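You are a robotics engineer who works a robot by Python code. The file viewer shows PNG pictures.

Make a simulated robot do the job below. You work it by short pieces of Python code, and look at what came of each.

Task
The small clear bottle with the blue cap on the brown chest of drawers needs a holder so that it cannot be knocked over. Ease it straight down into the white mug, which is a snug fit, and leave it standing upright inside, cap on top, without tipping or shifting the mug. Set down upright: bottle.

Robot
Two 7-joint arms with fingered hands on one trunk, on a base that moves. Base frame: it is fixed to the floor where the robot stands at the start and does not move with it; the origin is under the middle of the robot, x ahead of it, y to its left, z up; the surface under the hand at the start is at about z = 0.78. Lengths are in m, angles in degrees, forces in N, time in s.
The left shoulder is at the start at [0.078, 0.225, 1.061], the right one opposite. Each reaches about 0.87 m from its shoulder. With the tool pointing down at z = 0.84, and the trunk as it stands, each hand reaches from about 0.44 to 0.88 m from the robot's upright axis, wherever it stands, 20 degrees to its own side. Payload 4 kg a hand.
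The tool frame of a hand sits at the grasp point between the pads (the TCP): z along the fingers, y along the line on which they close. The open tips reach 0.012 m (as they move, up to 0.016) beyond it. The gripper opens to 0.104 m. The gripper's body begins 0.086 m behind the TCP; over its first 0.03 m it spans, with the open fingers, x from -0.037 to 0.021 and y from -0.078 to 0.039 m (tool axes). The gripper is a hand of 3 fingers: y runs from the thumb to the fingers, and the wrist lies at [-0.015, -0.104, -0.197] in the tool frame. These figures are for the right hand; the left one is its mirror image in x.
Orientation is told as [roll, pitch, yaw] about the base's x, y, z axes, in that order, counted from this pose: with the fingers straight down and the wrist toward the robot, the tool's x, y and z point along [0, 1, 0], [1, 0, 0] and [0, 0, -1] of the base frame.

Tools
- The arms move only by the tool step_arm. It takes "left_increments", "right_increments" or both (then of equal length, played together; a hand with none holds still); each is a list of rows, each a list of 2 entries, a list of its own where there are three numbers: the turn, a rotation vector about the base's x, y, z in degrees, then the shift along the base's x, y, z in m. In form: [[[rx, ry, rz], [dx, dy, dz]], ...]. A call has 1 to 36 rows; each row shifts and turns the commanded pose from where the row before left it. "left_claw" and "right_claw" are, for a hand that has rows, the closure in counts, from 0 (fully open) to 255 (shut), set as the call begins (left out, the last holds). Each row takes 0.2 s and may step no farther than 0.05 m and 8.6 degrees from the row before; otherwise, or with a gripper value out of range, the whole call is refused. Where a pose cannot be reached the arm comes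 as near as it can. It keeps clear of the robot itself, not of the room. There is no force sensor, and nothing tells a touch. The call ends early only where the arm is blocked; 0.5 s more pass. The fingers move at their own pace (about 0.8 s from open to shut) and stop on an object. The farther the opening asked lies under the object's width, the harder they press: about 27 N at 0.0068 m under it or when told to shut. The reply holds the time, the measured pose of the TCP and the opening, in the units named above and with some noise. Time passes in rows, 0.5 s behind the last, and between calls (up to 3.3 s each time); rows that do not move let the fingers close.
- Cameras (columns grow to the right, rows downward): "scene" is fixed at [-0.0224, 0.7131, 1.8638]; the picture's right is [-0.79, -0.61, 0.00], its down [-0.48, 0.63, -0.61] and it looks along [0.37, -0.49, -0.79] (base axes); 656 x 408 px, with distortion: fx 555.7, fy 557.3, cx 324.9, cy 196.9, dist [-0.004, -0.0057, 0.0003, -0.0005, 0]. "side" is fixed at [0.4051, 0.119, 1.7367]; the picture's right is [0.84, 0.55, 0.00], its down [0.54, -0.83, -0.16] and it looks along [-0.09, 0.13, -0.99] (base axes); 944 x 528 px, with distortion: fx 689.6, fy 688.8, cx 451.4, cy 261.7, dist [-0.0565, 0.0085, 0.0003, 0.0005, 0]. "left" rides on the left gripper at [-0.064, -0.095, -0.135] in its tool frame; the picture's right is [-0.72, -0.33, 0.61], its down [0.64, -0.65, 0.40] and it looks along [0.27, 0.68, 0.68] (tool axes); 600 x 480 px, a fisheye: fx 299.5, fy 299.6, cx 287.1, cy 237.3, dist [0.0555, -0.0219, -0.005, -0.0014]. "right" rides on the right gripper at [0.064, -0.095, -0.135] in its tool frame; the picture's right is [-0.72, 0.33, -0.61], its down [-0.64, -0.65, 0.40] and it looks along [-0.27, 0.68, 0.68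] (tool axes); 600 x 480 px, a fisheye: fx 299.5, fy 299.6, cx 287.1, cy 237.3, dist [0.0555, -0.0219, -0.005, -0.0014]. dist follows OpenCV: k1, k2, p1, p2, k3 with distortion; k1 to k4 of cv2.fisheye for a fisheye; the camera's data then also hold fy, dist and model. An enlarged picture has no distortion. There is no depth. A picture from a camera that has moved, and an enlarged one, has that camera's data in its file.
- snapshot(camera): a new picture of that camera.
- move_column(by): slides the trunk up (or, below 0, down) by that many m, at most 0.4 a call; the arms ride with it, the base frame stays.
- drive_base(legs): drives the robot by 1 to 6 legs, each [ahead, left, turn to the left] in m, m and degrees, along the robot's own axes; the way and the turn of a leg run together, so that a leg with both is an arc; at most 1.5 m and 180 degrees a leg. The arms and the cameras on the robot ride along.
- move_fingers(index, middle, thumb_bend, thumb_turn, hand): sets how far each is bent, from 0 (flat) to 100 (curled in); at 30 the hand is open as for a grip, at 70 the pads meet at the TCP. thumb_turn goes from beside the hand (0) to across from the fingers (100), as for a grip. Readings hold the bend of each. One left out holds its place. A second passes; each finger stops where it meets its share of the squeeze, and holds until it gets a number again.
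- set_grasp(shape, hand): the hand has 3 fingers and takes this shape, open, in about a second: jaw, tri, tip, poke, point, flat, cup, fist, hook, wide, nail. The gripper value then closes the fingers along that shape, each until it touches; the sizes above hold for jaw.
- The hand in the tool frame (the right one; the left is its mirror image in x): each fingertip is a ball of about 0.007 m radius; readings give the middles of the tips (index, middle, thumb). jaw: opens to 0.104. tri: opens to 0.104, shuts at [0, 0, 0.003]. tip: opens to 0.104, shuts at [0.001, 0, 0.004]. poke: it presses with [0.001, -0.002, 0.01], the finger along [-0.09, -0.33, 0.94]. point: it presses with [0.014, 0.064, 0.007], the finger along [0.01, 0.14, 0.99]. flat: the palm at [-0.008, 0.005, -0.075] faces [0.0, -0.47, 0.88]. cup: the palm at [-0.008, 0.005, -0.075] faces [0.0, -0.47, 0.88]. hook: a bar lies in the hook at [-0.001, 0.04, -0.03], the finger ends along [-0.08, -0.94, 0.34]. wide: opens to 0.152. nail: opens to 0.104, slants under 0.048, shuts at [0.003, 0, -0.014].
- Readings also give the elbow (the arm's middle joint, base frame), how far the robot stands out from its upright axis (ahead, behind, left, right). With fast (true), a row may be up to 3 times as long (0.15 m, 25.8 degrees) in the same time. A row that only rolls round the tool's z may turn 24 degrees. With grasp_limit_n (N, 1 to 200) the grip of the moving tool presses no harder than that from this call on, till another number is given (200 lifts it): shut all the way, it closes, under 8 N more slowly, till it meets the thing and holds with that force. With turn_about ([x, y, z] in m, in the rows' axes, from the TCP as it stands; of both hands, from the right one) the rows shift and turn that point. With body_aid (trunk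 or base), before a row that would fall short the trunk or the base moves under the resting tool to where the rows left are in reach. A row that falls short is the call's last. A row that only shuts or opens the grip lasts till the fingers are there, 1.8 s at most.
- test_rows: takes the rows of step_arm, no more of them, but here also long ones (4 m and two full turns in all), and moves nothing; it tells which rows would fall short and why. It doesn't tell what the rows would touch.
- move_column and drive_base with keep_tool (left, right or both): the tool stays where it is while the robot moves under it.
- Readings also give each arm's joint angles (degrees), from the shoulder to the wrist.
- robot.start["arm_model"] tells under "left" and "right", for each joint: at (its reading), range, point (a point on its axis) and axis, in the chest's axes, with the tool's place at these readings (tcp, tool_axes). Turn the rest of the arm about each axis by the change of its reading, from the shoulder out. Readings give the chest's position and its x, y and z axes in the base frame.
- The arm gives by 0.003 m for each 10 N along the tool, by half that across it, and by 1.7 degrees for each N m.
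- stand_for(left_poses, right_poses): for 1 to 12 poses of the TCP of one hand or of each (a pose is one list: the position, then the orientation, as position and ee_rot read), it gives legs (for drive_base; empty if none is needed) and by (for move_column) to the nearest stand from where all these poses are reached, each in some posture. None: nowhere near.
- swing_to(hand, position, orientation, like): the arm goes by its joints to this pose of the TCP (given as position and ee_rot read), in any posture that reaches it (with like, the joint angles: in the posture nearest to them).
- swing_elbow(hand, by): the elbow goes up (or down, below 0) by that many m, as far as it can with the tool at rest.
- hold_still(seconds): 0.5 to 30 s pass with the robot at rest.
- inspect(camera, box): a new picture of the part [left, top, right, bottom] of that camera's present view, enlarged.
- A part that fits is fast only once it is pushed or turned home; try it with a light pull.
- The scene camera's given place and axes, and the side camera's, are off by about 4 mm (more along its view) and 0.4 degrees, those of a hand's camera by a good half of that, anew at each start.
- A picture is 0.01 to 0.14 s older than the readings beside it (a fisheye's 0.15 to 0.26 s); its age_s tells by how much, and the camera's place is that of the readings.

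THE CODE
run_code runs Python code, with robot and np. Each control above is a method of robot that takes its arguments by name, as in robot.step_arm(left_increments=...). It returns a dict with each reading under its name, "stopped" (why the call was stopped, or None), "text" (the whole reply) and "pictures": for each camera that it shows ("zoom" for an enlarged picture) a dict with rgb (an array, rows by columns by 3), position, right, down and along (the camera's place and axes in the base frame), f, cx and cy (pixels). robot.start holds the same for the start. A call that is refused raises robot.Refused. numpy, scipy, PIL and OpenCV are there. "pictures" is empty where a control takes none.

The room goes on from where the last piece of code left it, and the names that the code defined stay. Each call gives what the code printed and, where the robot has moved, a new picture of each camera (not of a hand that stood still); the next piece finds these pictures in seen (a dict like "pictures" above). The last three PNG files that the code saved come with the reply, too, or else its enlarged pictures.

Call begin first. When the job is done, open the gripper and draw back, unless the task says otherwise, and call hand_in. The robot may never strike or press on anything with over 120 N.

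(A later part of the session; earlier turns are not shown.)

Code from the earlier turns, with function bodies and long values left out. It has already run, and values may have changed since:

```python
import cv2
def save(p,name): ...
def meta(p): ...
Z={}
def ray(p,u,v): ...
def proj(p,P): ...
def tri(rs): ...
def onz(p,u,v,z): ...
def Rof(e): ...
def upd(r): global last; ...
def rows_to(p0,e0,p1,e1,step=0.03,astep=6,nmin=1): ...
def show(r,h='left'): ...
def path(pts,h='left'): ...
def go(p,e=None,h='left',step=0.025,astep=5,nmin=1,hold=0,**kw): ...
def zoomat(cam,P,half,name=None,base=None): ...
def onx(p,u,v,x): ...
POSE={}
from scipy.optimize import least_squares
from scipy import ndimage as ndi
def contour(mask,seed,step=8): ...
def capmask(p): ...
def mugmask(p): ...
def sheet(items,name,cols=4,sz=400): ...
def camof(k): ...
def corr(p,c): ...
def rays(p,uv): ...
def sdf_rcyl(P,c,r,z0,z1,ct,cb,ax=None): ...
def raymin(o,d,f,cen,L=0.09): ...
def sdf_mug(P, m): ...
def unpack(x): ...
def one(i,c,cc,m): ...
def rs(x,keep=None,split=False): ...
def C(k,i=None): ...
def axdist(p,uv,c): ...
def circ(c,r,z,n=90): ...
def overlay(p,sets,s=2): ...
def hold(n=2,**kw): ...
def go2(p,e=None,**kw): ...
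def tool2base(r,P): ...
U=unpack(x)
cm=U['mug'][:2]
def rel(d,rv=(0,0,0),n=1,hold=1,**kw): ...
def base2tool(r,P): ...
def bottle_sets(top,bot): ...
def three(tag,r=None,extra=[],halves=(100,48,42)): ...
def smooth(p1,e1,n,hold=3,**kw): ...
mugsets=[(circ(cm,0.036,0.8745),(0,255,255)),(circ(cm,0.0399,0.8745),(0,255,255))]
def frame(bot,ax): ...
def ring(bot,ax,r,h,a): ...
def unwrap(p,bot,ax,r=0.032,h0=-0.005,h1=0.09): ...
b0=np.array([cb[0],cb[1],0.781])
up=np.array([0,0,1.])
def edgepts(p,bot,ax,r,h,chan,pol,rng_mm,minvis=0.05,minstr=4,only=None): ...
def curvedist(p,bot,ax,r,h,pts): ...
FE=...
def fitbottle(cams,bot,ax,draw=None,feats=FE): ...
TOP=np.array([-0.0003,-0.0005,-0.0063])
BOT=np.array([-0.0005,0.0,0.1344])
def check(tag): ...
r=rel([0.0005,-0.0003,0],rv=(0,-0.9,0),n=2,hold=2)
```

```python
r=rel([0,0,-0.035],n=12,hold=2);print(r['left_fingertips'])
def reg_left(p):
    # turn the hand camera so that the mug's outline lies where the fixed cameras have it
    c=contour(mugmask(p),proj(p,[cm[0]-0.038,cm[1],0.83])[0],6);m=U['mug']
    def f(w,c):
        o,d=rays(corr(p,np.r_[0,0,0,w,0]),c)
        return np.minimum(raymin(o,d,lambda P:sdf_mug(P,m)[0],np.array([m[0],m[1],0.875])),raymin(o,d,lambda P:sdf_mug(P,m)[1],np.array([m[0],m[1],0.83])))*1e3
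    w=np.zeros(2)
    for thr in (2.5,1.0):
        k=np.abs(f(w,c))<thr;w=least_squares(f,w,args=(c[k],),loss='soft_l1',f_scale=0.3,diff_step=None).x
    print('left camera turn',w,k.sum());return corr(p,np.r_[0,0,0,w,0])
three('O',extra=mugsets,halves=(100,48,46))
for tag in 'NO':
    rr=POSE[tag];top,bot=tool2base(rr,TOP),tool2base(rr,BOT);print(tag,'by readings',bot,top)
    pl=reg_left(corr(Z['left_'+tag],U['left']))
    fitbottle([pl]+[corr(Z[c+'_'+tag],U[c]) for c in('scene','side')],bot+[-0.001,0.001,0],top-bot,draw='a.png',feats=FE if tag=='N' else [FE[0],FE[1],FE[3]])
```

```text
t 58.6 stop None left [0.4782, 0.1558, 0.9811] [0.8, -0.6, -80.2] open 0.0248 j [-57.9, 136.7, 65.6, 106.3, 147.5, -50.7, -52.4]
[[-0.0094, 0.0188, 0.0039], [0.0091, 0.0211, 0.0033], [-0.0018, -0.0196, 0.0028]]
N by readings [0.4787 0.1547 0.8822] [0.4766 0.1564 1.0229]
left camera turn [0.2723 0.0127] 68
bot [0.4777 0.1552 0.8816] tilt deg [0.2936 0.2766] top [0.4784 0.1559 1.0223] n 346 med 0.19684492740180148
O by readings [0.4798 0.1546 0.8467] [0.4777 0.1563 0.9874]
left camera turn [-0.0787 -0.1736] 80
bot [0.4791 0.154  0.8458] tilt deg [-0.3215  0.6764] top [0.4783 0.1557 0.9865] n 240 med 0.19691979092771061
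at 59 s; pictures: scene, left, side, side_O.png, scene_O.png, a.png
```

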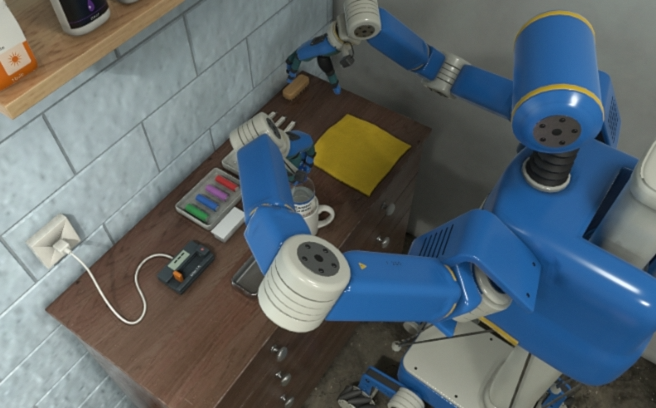

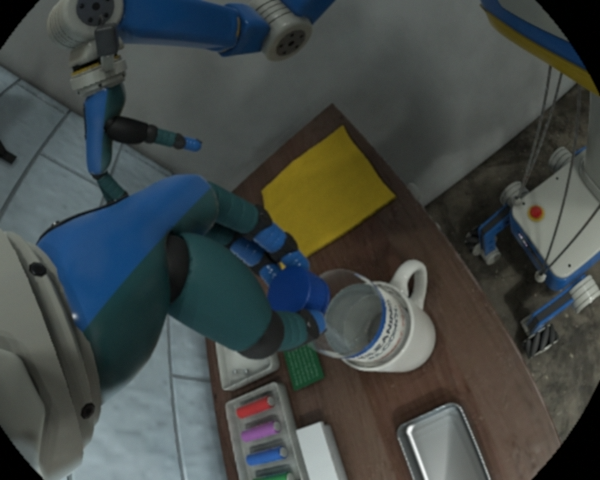

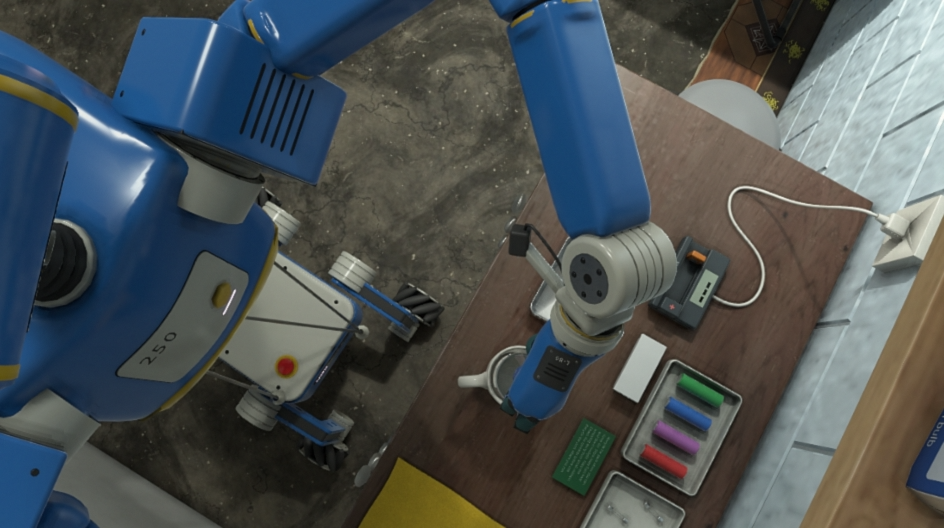

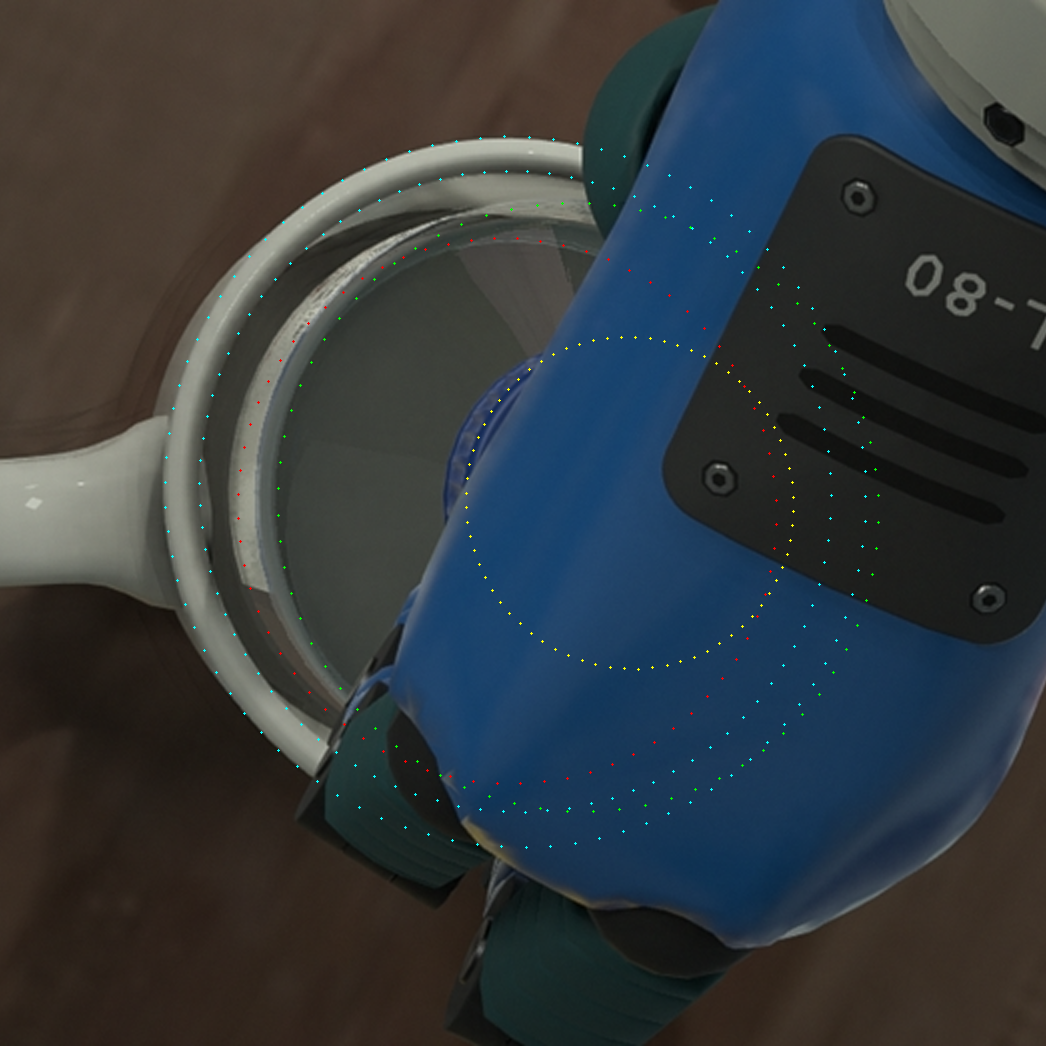

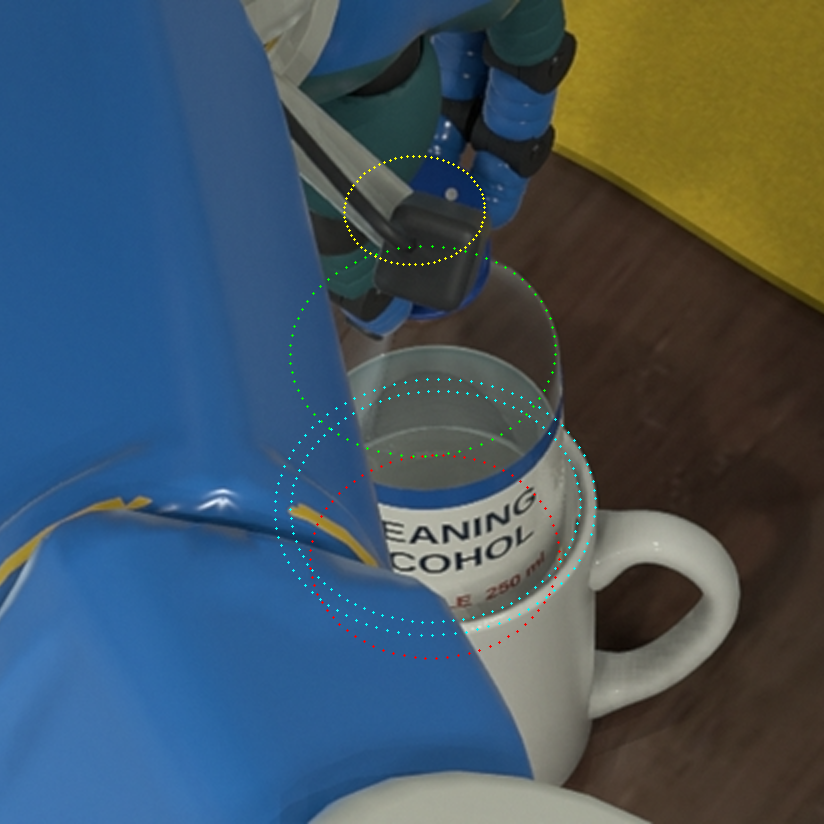

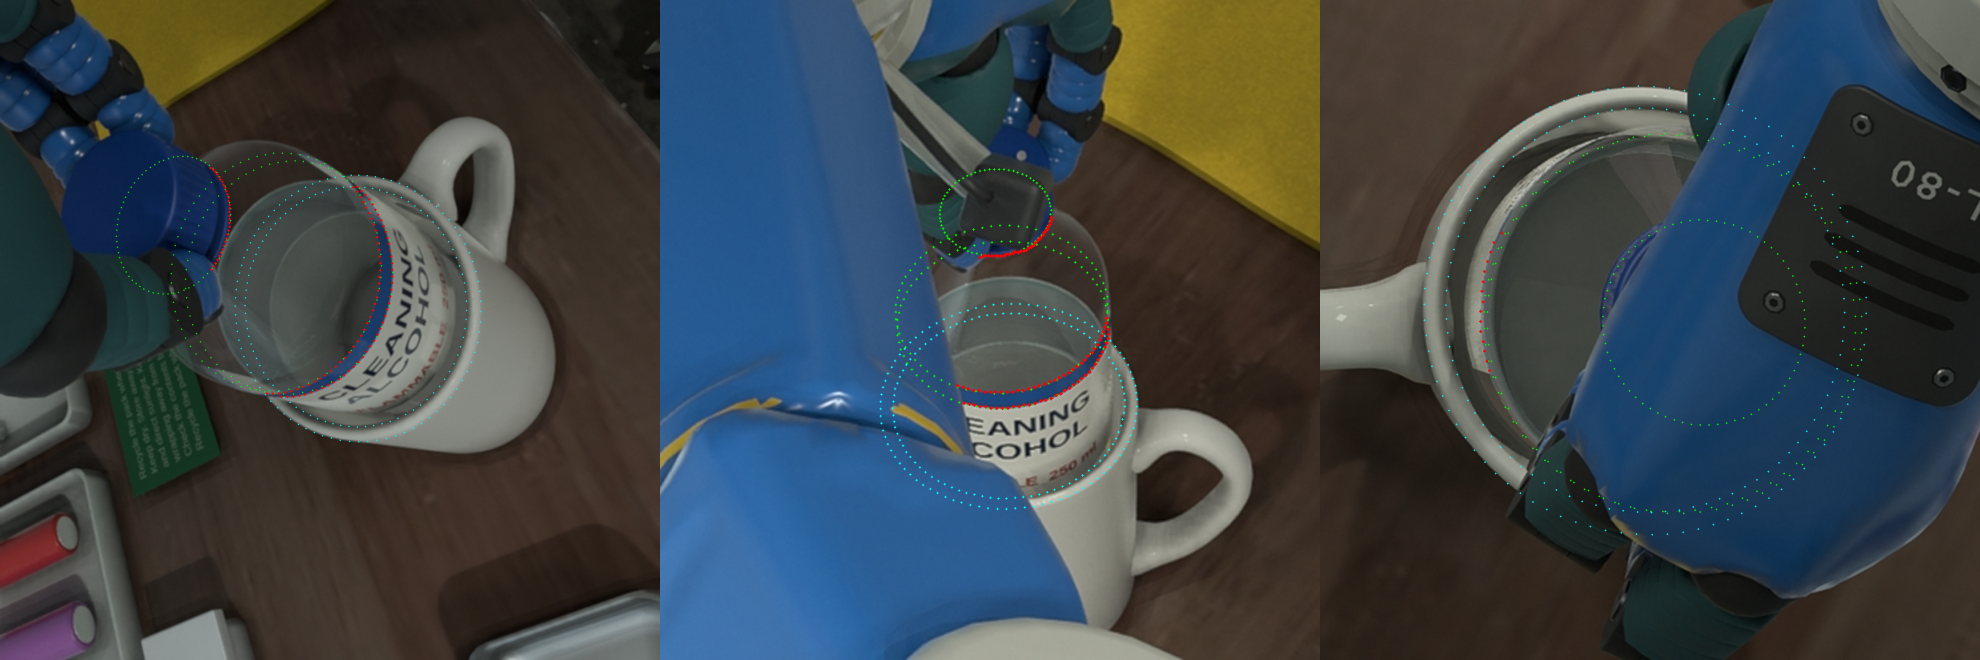

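```python
r=rel([-0.001,0.0006,-0.004],rv=(0.45,0.2,0),n=3,hold=1)
r=rel([0,0,-0.031],n=12,hold=2);print(r['left_fingertips'])
three('P',extra=mugsets,halves=(100,48,46))
rr=POSE['P'];top,bot=tool2base(rr,TOP),tool2base(rr,BOT);print('by readings',bot,top)
pl=reg_left(corr(Z['left_P'],U['left']))
fitbottle([pl]+[corr(Z[c+'_P'],U[c]) for c in('scene','side')],bot+[-0.0007,-0.0003,-0.0005],top-bot,draw='a.png',feats=[FE[0],FE[1],FE[3]])
```

```text
t 59.8 stop None left [0.4774, 0.1575, 0.9786] [0.8, 0.1, -80.1] open 0.0248 j [-57.7, 136.9, 65.2, 106.6, 146.8, -50.4, -52.1]
t 62.8 stop None left [0.4774, 0.1567, 0.9453] [0.8, 0.0, -80.1] open 0.0248 j [-60.7, 137.5, 63.8, 108.1, 145.9, -46.3, -53.9]
[[-0.0094, 0.0188, 0.0039], [0.0091, 0.0211, 0.0033], [0.0004, -0.0195, 0.0038]]
by readings [0.4788 0.1569 0.8109] [0.4769 0.1571 0.9516]
left camera turn [ 0.246  -0.1371] 98
bot [0.4792 0.1567 0.8117] tilt deg [-0.5762  0.0805] top [0.4778 0.1569 0.9524] n 205 med 0.11991287888338711
at 63 s; pictures: scene, left, side, side_P.png, scene_P.png, a.png
```

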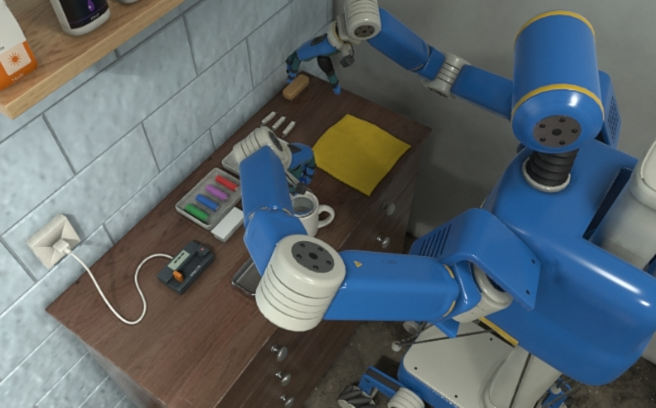

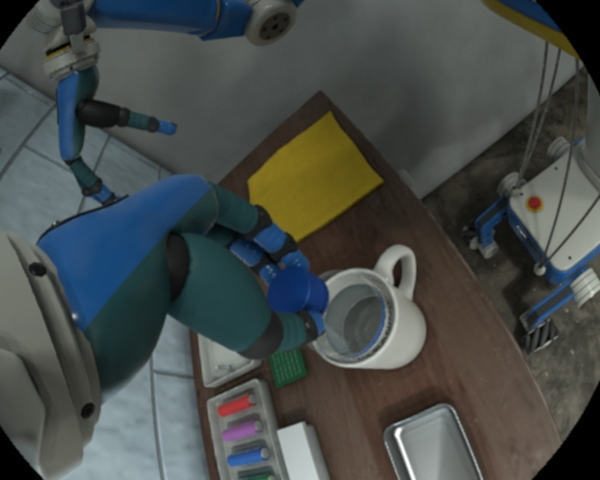

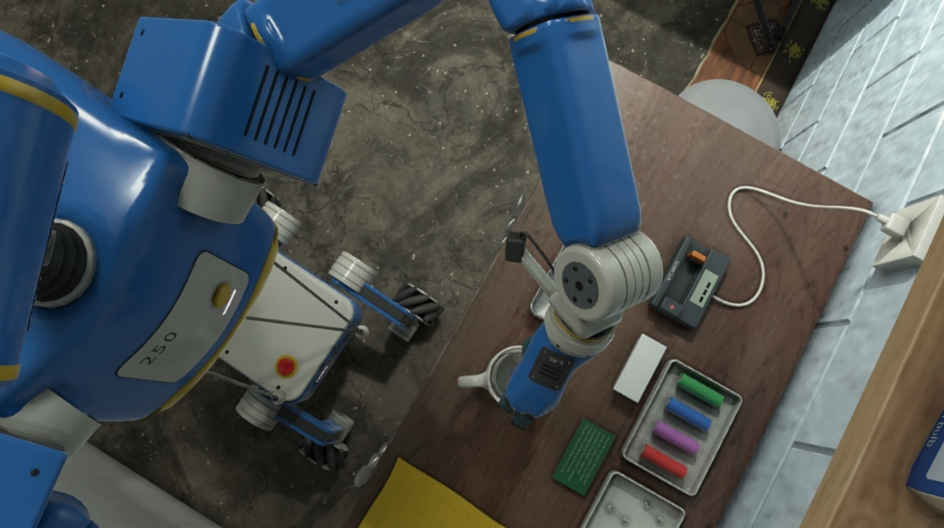

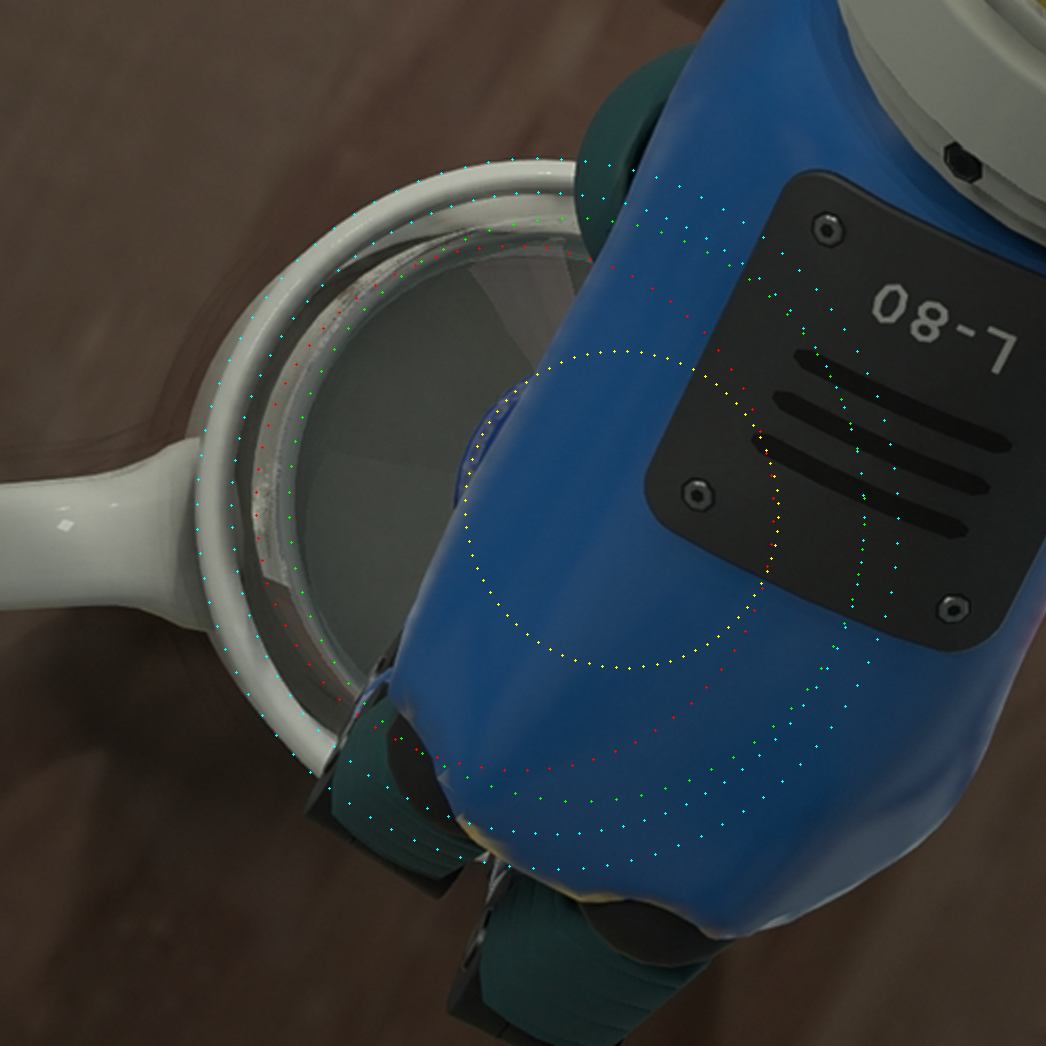

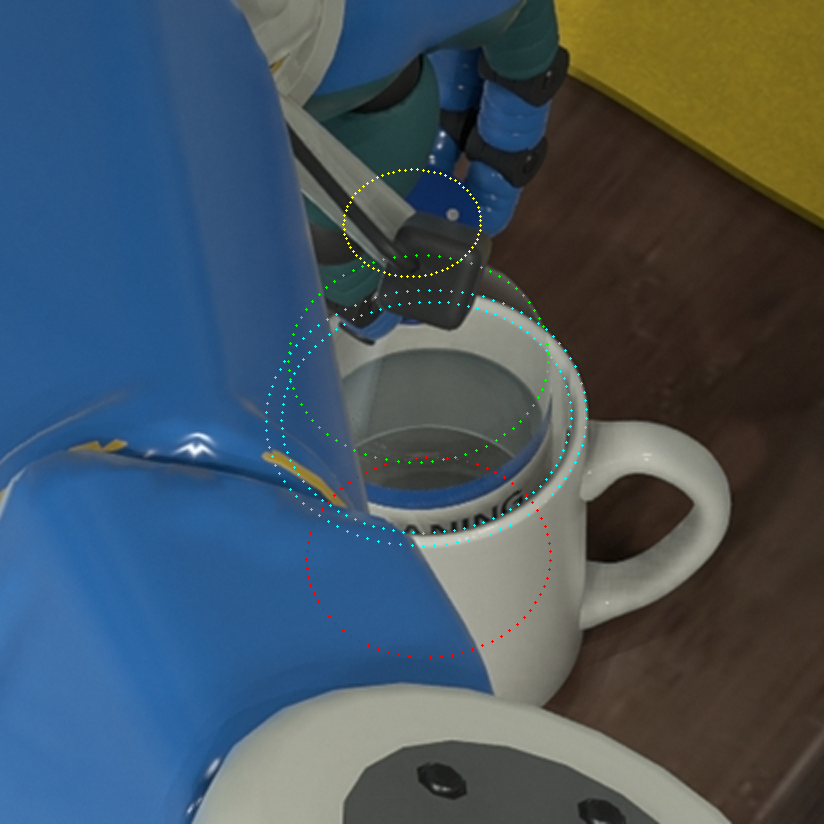

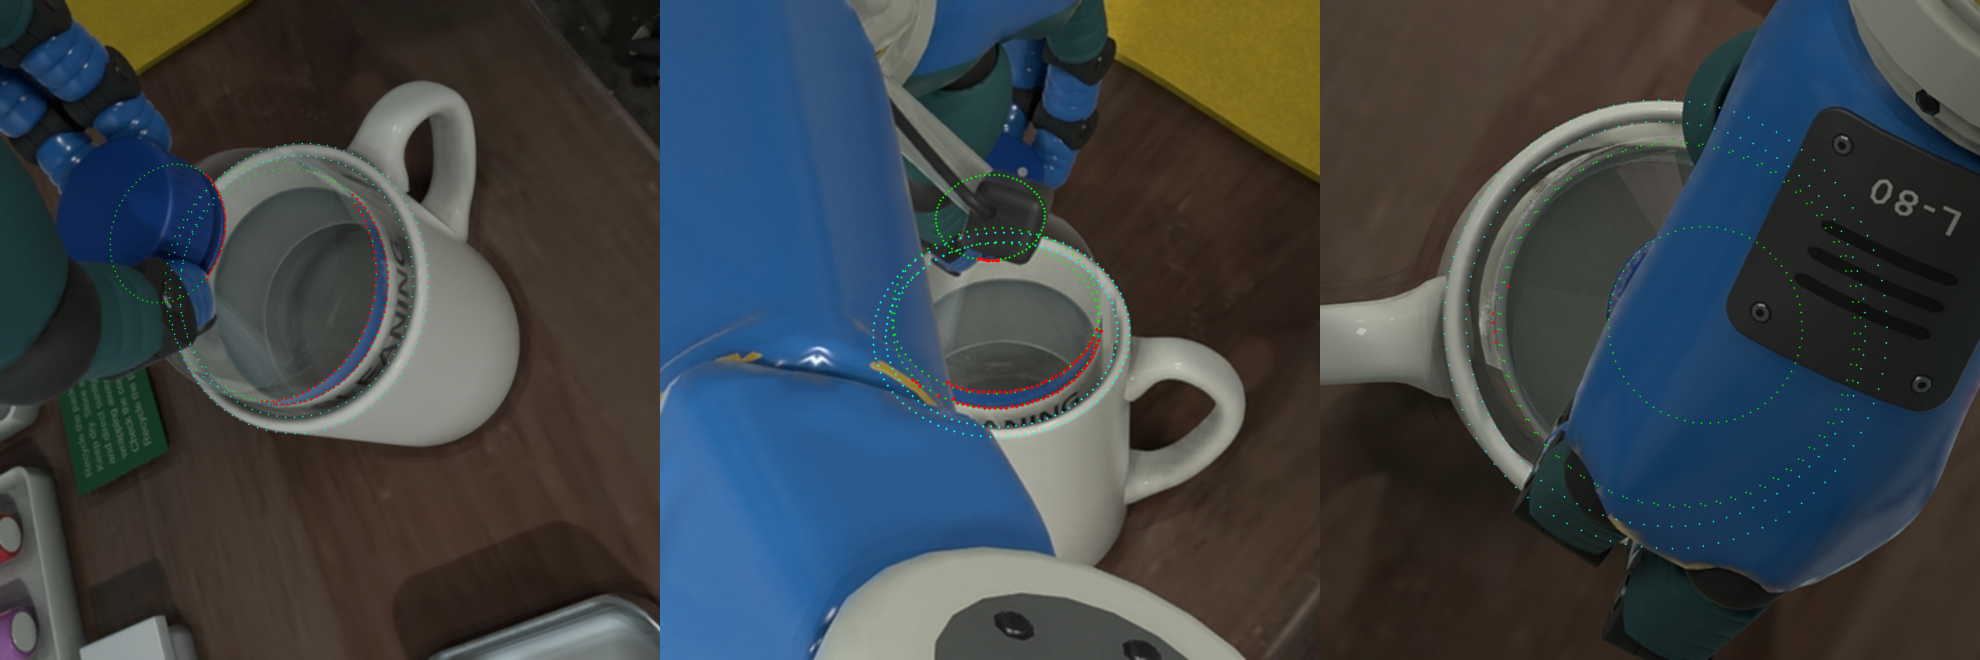

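```python
r=rel([-0.0005,-0.0005,-0.003],rv=(0,0.5,0),n=3,hold=1)
r=rel([0,0,0.927-r['left_position'][2]],n=8,hold=2);print(r['left_fingertips'])
def meas(tag):
    three(tag,extra=mugsets,halves=(100,48,46))
    rr=POSE[tag];top,bot=tool2base(rr,TOP),tool2base(rr,BOT);print('by readings',bot,top)
    pl=reg_left(corr(Z['left_'+tag],U['left']))
    return fitbottle([pl]+[corr(Z[c+'_'+tag],U[c]) for c in('scene','side')],bot,top-bot,draw='a.png',feats=[FE[0],FE[1],FE[3]])
meas('Q')
ims=[]
for k in('L1m','L3m','L4m'):
    p=C(k);im=overlay(p,[(circ(cm,0.0335,0.784),(255,0,0)),(circ(cm,0.0335,0.787),(0,255,0)),(circ(cm,0.0335,0.790),(0,200,255))],3)
    u,v=proj(p,[cm[0],cm[1],0.787])[0]*3;ims.append(im[int(v)-400:int(v)+400,int(u)-450:int(u)+350])
sheet(ims,'b.png',cols=3,sz=660)
```

```text
t 63.7 stop None left [0.4756, 0.1558, 0.9437] [0.1, 0.3, -80.1] open 0.0248 j [-61.0, 137.9, 63.7, 108.0, 146.2, -46.4, -53.9]
t 65.8 stop None left [0.4758, 0.1552, 0.9256] [0.1, 0.3, -80.1] open 0.0248 j [-62.7, 138.4, 63.0, 108.6, 145.7, -44.1, -54.9]
[[-0.0094, 0.0188, 0.0039], [0.0091, 0.0211, 0.0033], [0.0004, -0.0195, 0.0038]]
by readings [0.4754 0.1558 0.7912] [0.4754 0.1556 0.9319]
left camera turn [ 0.3387 -0.1582] 99
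bot [0.4832 0.1507 0.7823] tilt deg [-1.1483 -0.0171] top [0.4803 0.1506 0.923 ] n 92 med 0.2649951441031718
at 66 s; pictures: scene, left, side, scene_Q.png, a.png, b.png
```

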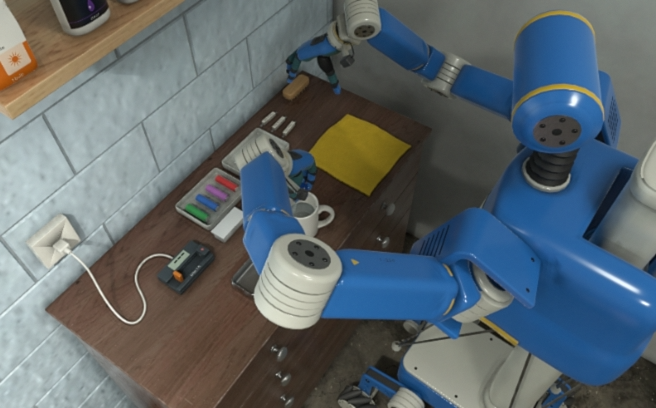

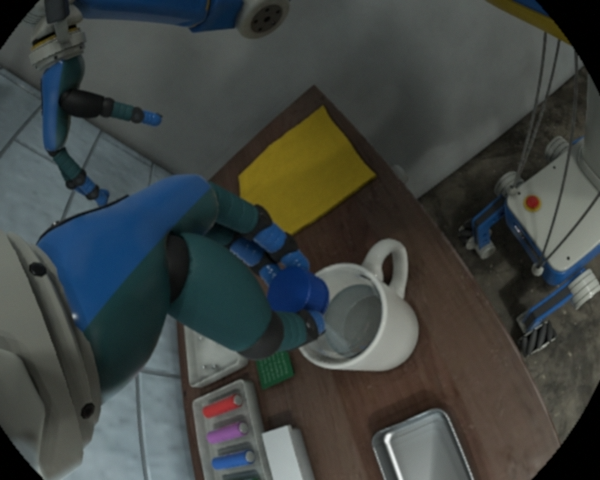

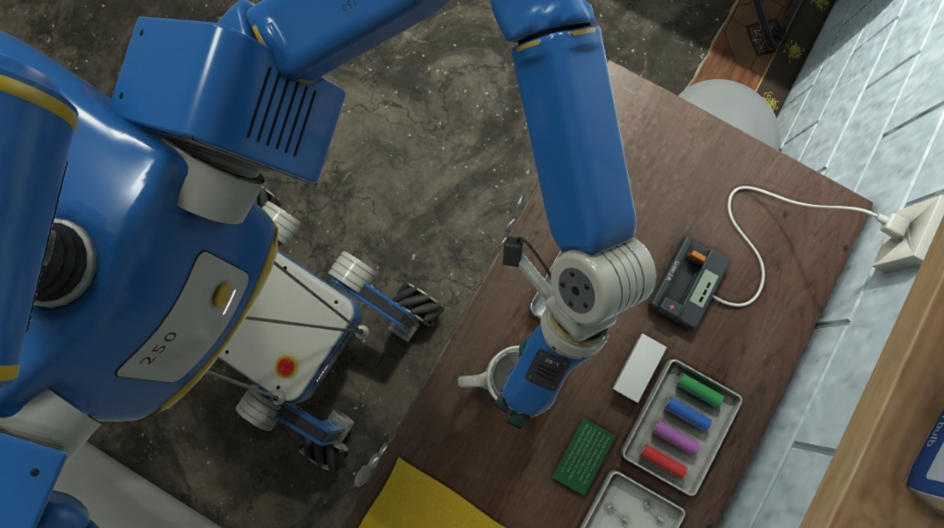

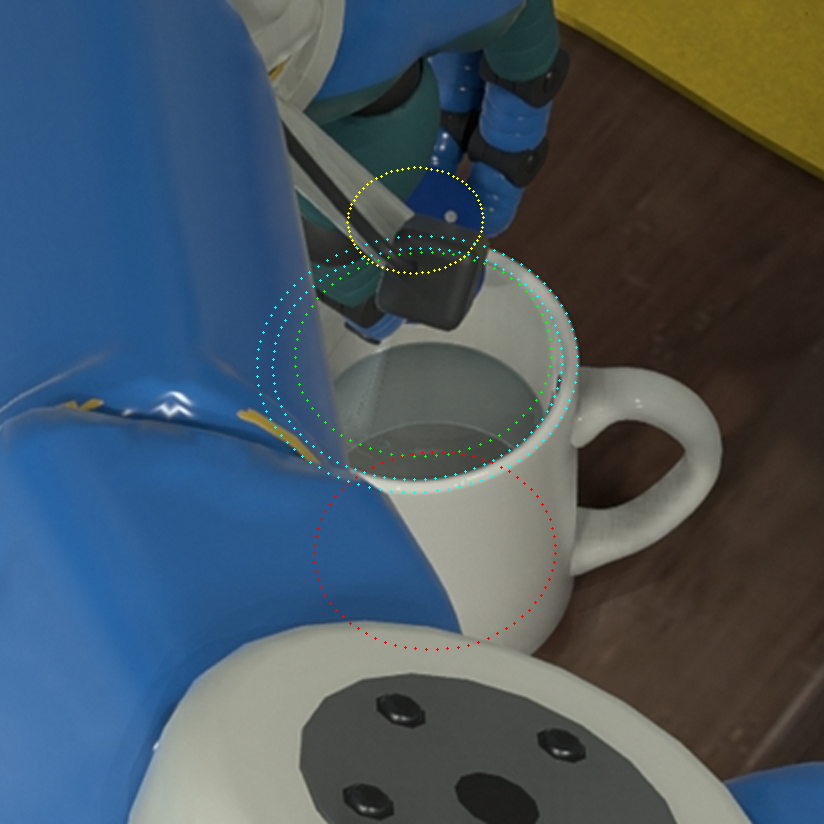

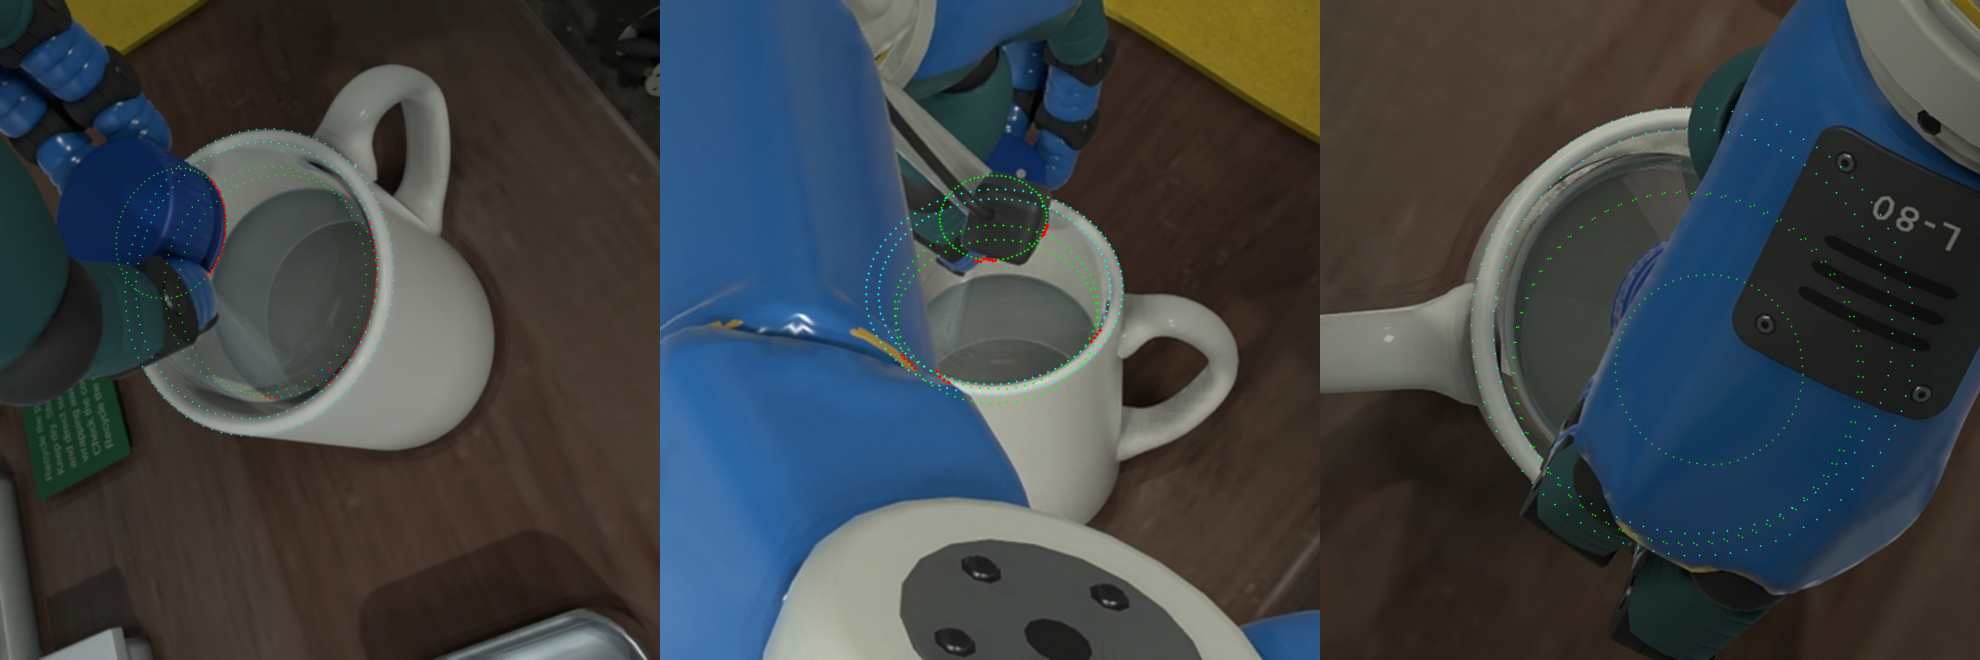

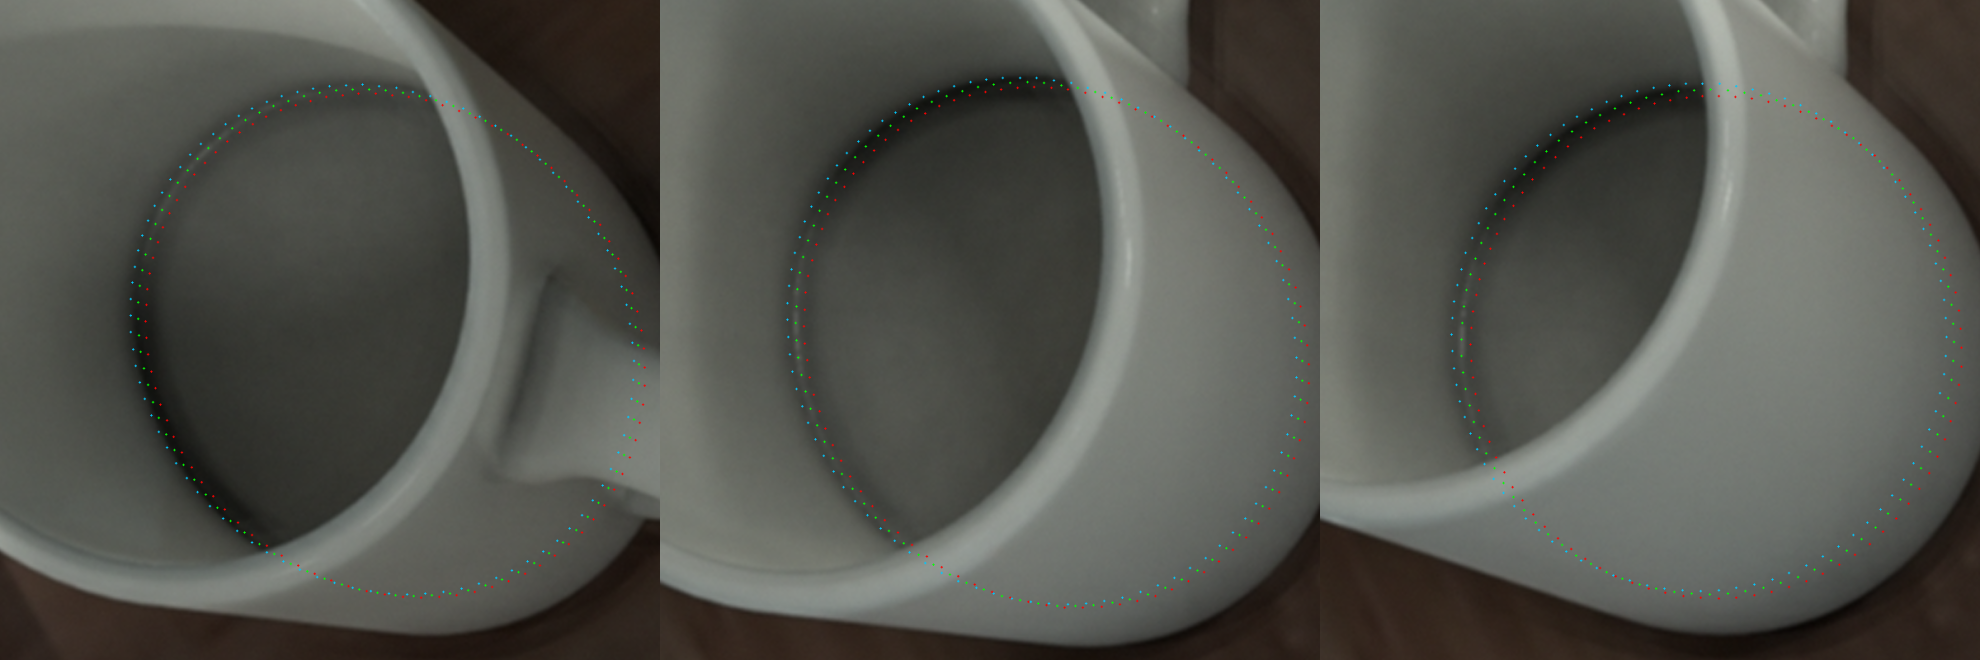

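```python
def capshot():
    z=robot.inspect(camera='left',box=[255,250,345,340])['pictures']['zoom'];return z
def capedge(z):
    a=cv2.GaussianBlur(z['rgb'].astype(np.float32),(0,0),1.5);m=(a[...,2]-a[...,0])/(a.sum(2)+20)
    out=[]
    for v in (230,260,290):
        row=m[v-3:v+4].mean(0);j=np.where(row[300:]<0.15)[0][0]+300
        out.append(j-1+(row[j-1]-0.15)/(row[j-1]-row[j]))
    return np.round(out,1)
shots=[capshot()];print(shots[0]['f'],capedge(shots[0]))
for d in ([0.001,0.0007,-0.002],[0,0,-0.002],[0,0,-0.002]):
    r=rel(d,n=2,hold=2);shots.append(capshot());print(capedge(shots[-1]),r['left_fingertips'])
sheet([s['rgb'] for s in shots],'a.png',cols=4,sz=480)
```

```text
1899.5 [470.2 481.9 487.1]
t 66.8 stop None left [0.4765, 0.1572, 0.9239] [0.1, 0.3, -80.1] open 0.0248 j [-63.0, 138.5, 63.0, 108.3, 145.8, -44.1, -55.2]
[470.3 481.9 487.2] [[-0.0094, 0.0188, 0.0039], [0.0091, 0.0211, 0.0033], [0.0004, -0.0195, 0.0038]]
t 67.6 stop None left [0.4771, 0.1564, 0.9221] [0.1, 0.3, -80.1] open 0.0249 j [-63.3, 138.7, 63.0, 108.2, 145.8, -43.9, -55.4]
[470.1 481.6 486.6] [[-0.0094, 0.0188, 0.0039], [0.0091, 0.0211, 0.0033], [-0.0008, -0.0199, 0.003]]
t 68.5 stop None left [0.4767, 0.1561, 0.9218] [0.2, 0.3, -80.1] open 0.0252 j [-63.3, 138.7, 63.0, 108.3, 145.8, -43.7, -55.4]
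[468.7 480.2 485.3] [[-0.0094, 0.0188, 0.0039], [0.0087, 0.0187, 0.0026], [-0.0008, -0.0199, 0.003]]
at 69 s; pictures: scene, left, side, a.png
```

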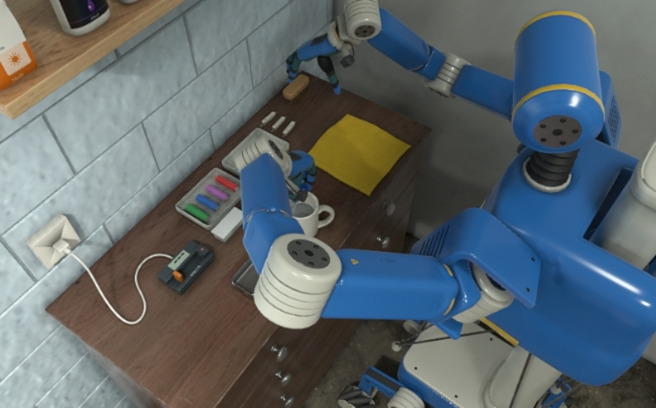

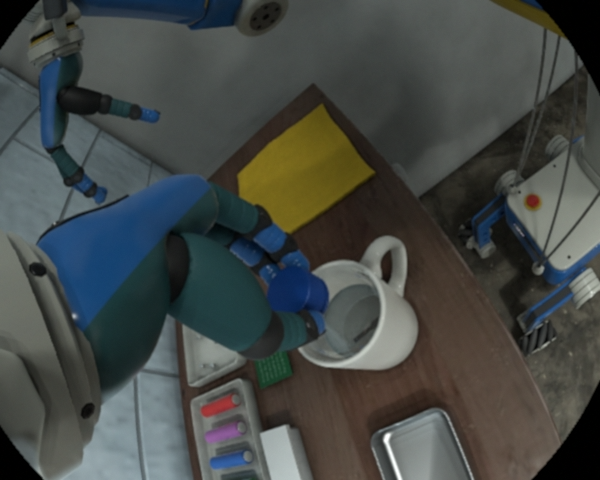

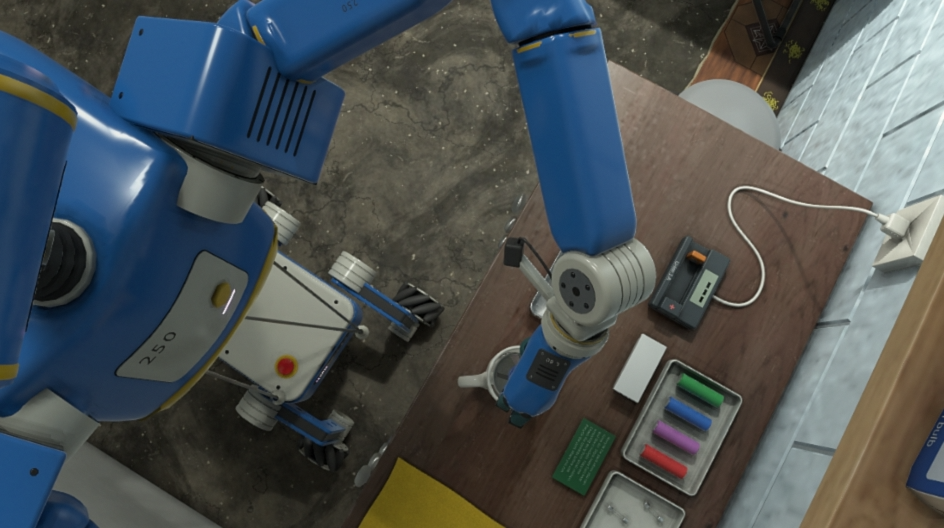

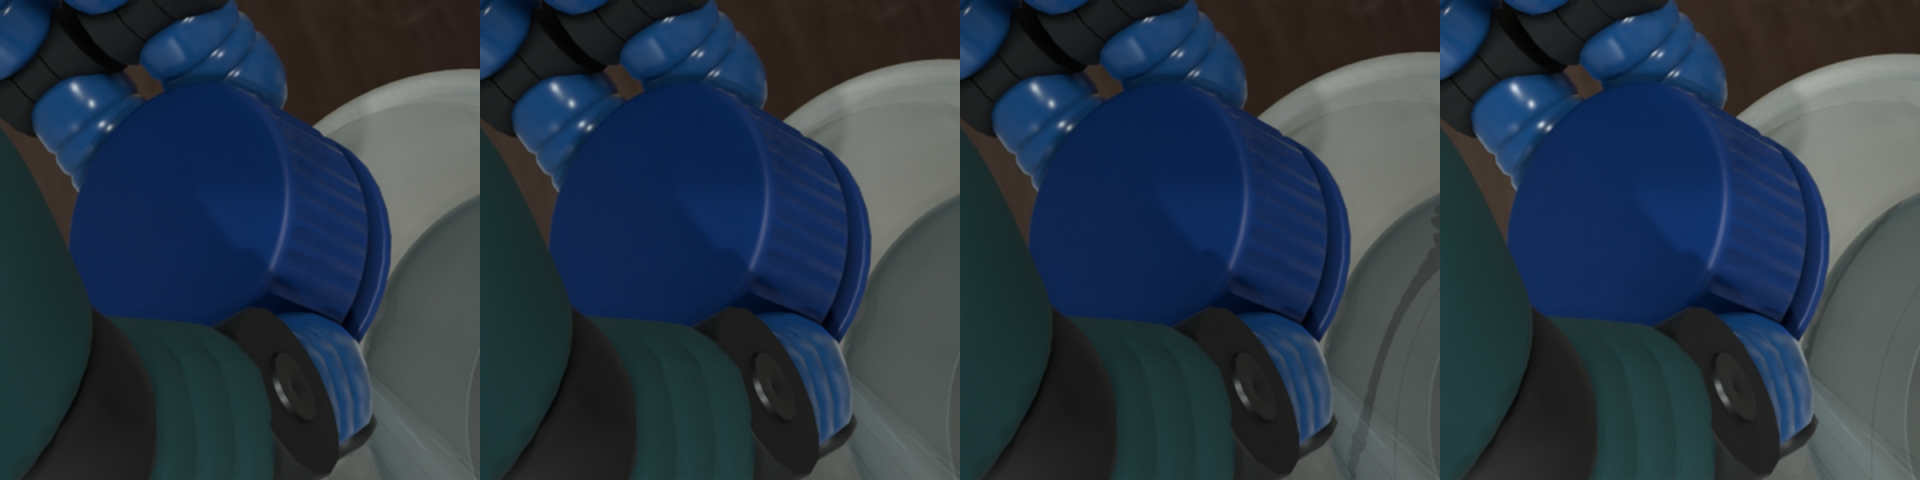

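```python
r=rel([0,0,0.0008],n=1,hold=1,left_claw=255,grasp_limit_n=5)
r=hold(3,left_claw=160);print(r['left_fingertips'])
r=hold(3,left_claw=100);print(r['left_fingertips'])
z=zoomat('left',[cm[0],cm[1],0.88],100,'R1')
```

```text
t 69.4 stop None left [0.4767, 0.156, 0.9221] [0.1, 0.3, -80.1] open 0.026 j [-63.3, 138.7, 63.0, 108.3, 145.8, -43.8, -55.4]
t 70.8 stop None left [0.4767, 0.1565, 0.921] [0.1, 0.3, -80.1] open 0.0391 j [-63.4, 138.7, 62.9, 108.3, 145.7, -43.7, -55.4]
[[-0.0088, 0.0276, 0.0038], [0.009, 0.0257, 0.0047], [0.0004, -0.0264, 0.0023]]
t 72.0 stop None left [0.4767, 0.1565, 0.9211] [0.1, 0.3, -80.1] open 0.0624 j [-63.4, 138.7, 62.9, 108.3, 145.7, -43.7, -55.4]
[[-0.0079, 0.0389, 0.0046], [0.0091, 0.0393, 0.0035], [0.0001, -0.0383, 0.0027]]
at 72 s; pictures: scene, left, side, R1.png
```

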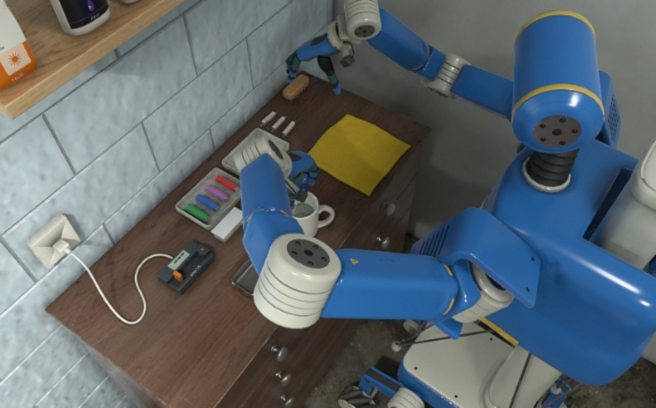

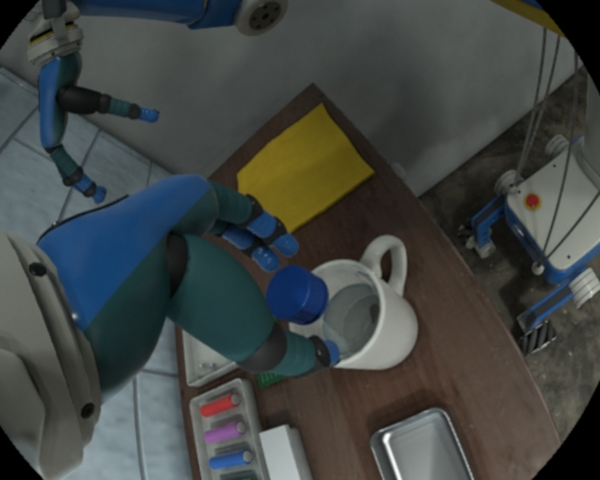

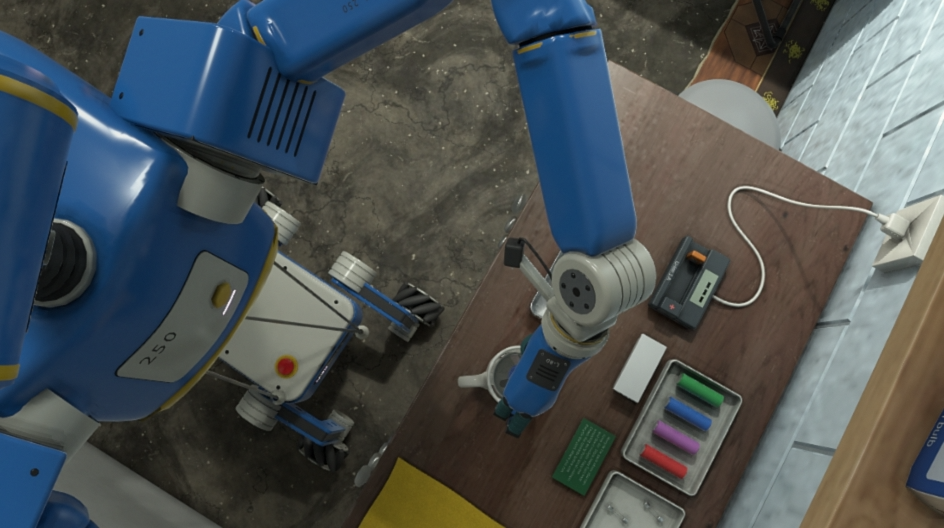

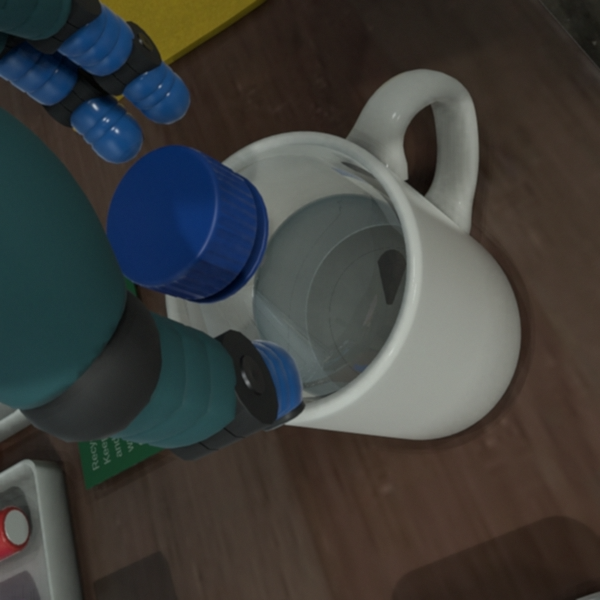

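```python
r=rel([0,0,0.09],n=9,hold=1)
r=smooth([0.44,0.38,1.04],[0,0,-30],20,hold=3,left_claw=0);print(r['left_elbow'],r['stands out'])
r=upd(robot.hold_still(seconds=2))
F={}
F['side']=robot.inspect(camera='side',box=[440,320,570,440])['pictures']['zoom']
F['scene']=robot.inspect(camera='scene',box=[260,165,360,255])['pictures']['zoom']
F['left']=zoomat('left',[cm[0],cm[1],0.86],65)
for k in F: save(F[k],'final_'+k+'.png')
```

```text
t 74.3 stop None left [0.4763, 0.1565, 1.0111] [0.1, 0.3, -80.1] open 0.0624 j [-54.7, 137.1, 66.2, 103.7, 148.8, -55.5, -50.6]
t 79.0 stop None left [0.4414, 0.3807, 1.0409] [0.0, -0.1, -30.1] open 0.1021 j [-41.7, 100.9, 62.4, 111.4, 115.1, -68.2, -8.1]
[0.0631, 0.5362, 1.1445] [0.688, 0.305, 0.607, 0.377]
at 81 s; pictures: scene, left, side, final_side.png, final_scene.png, final_left.png
```

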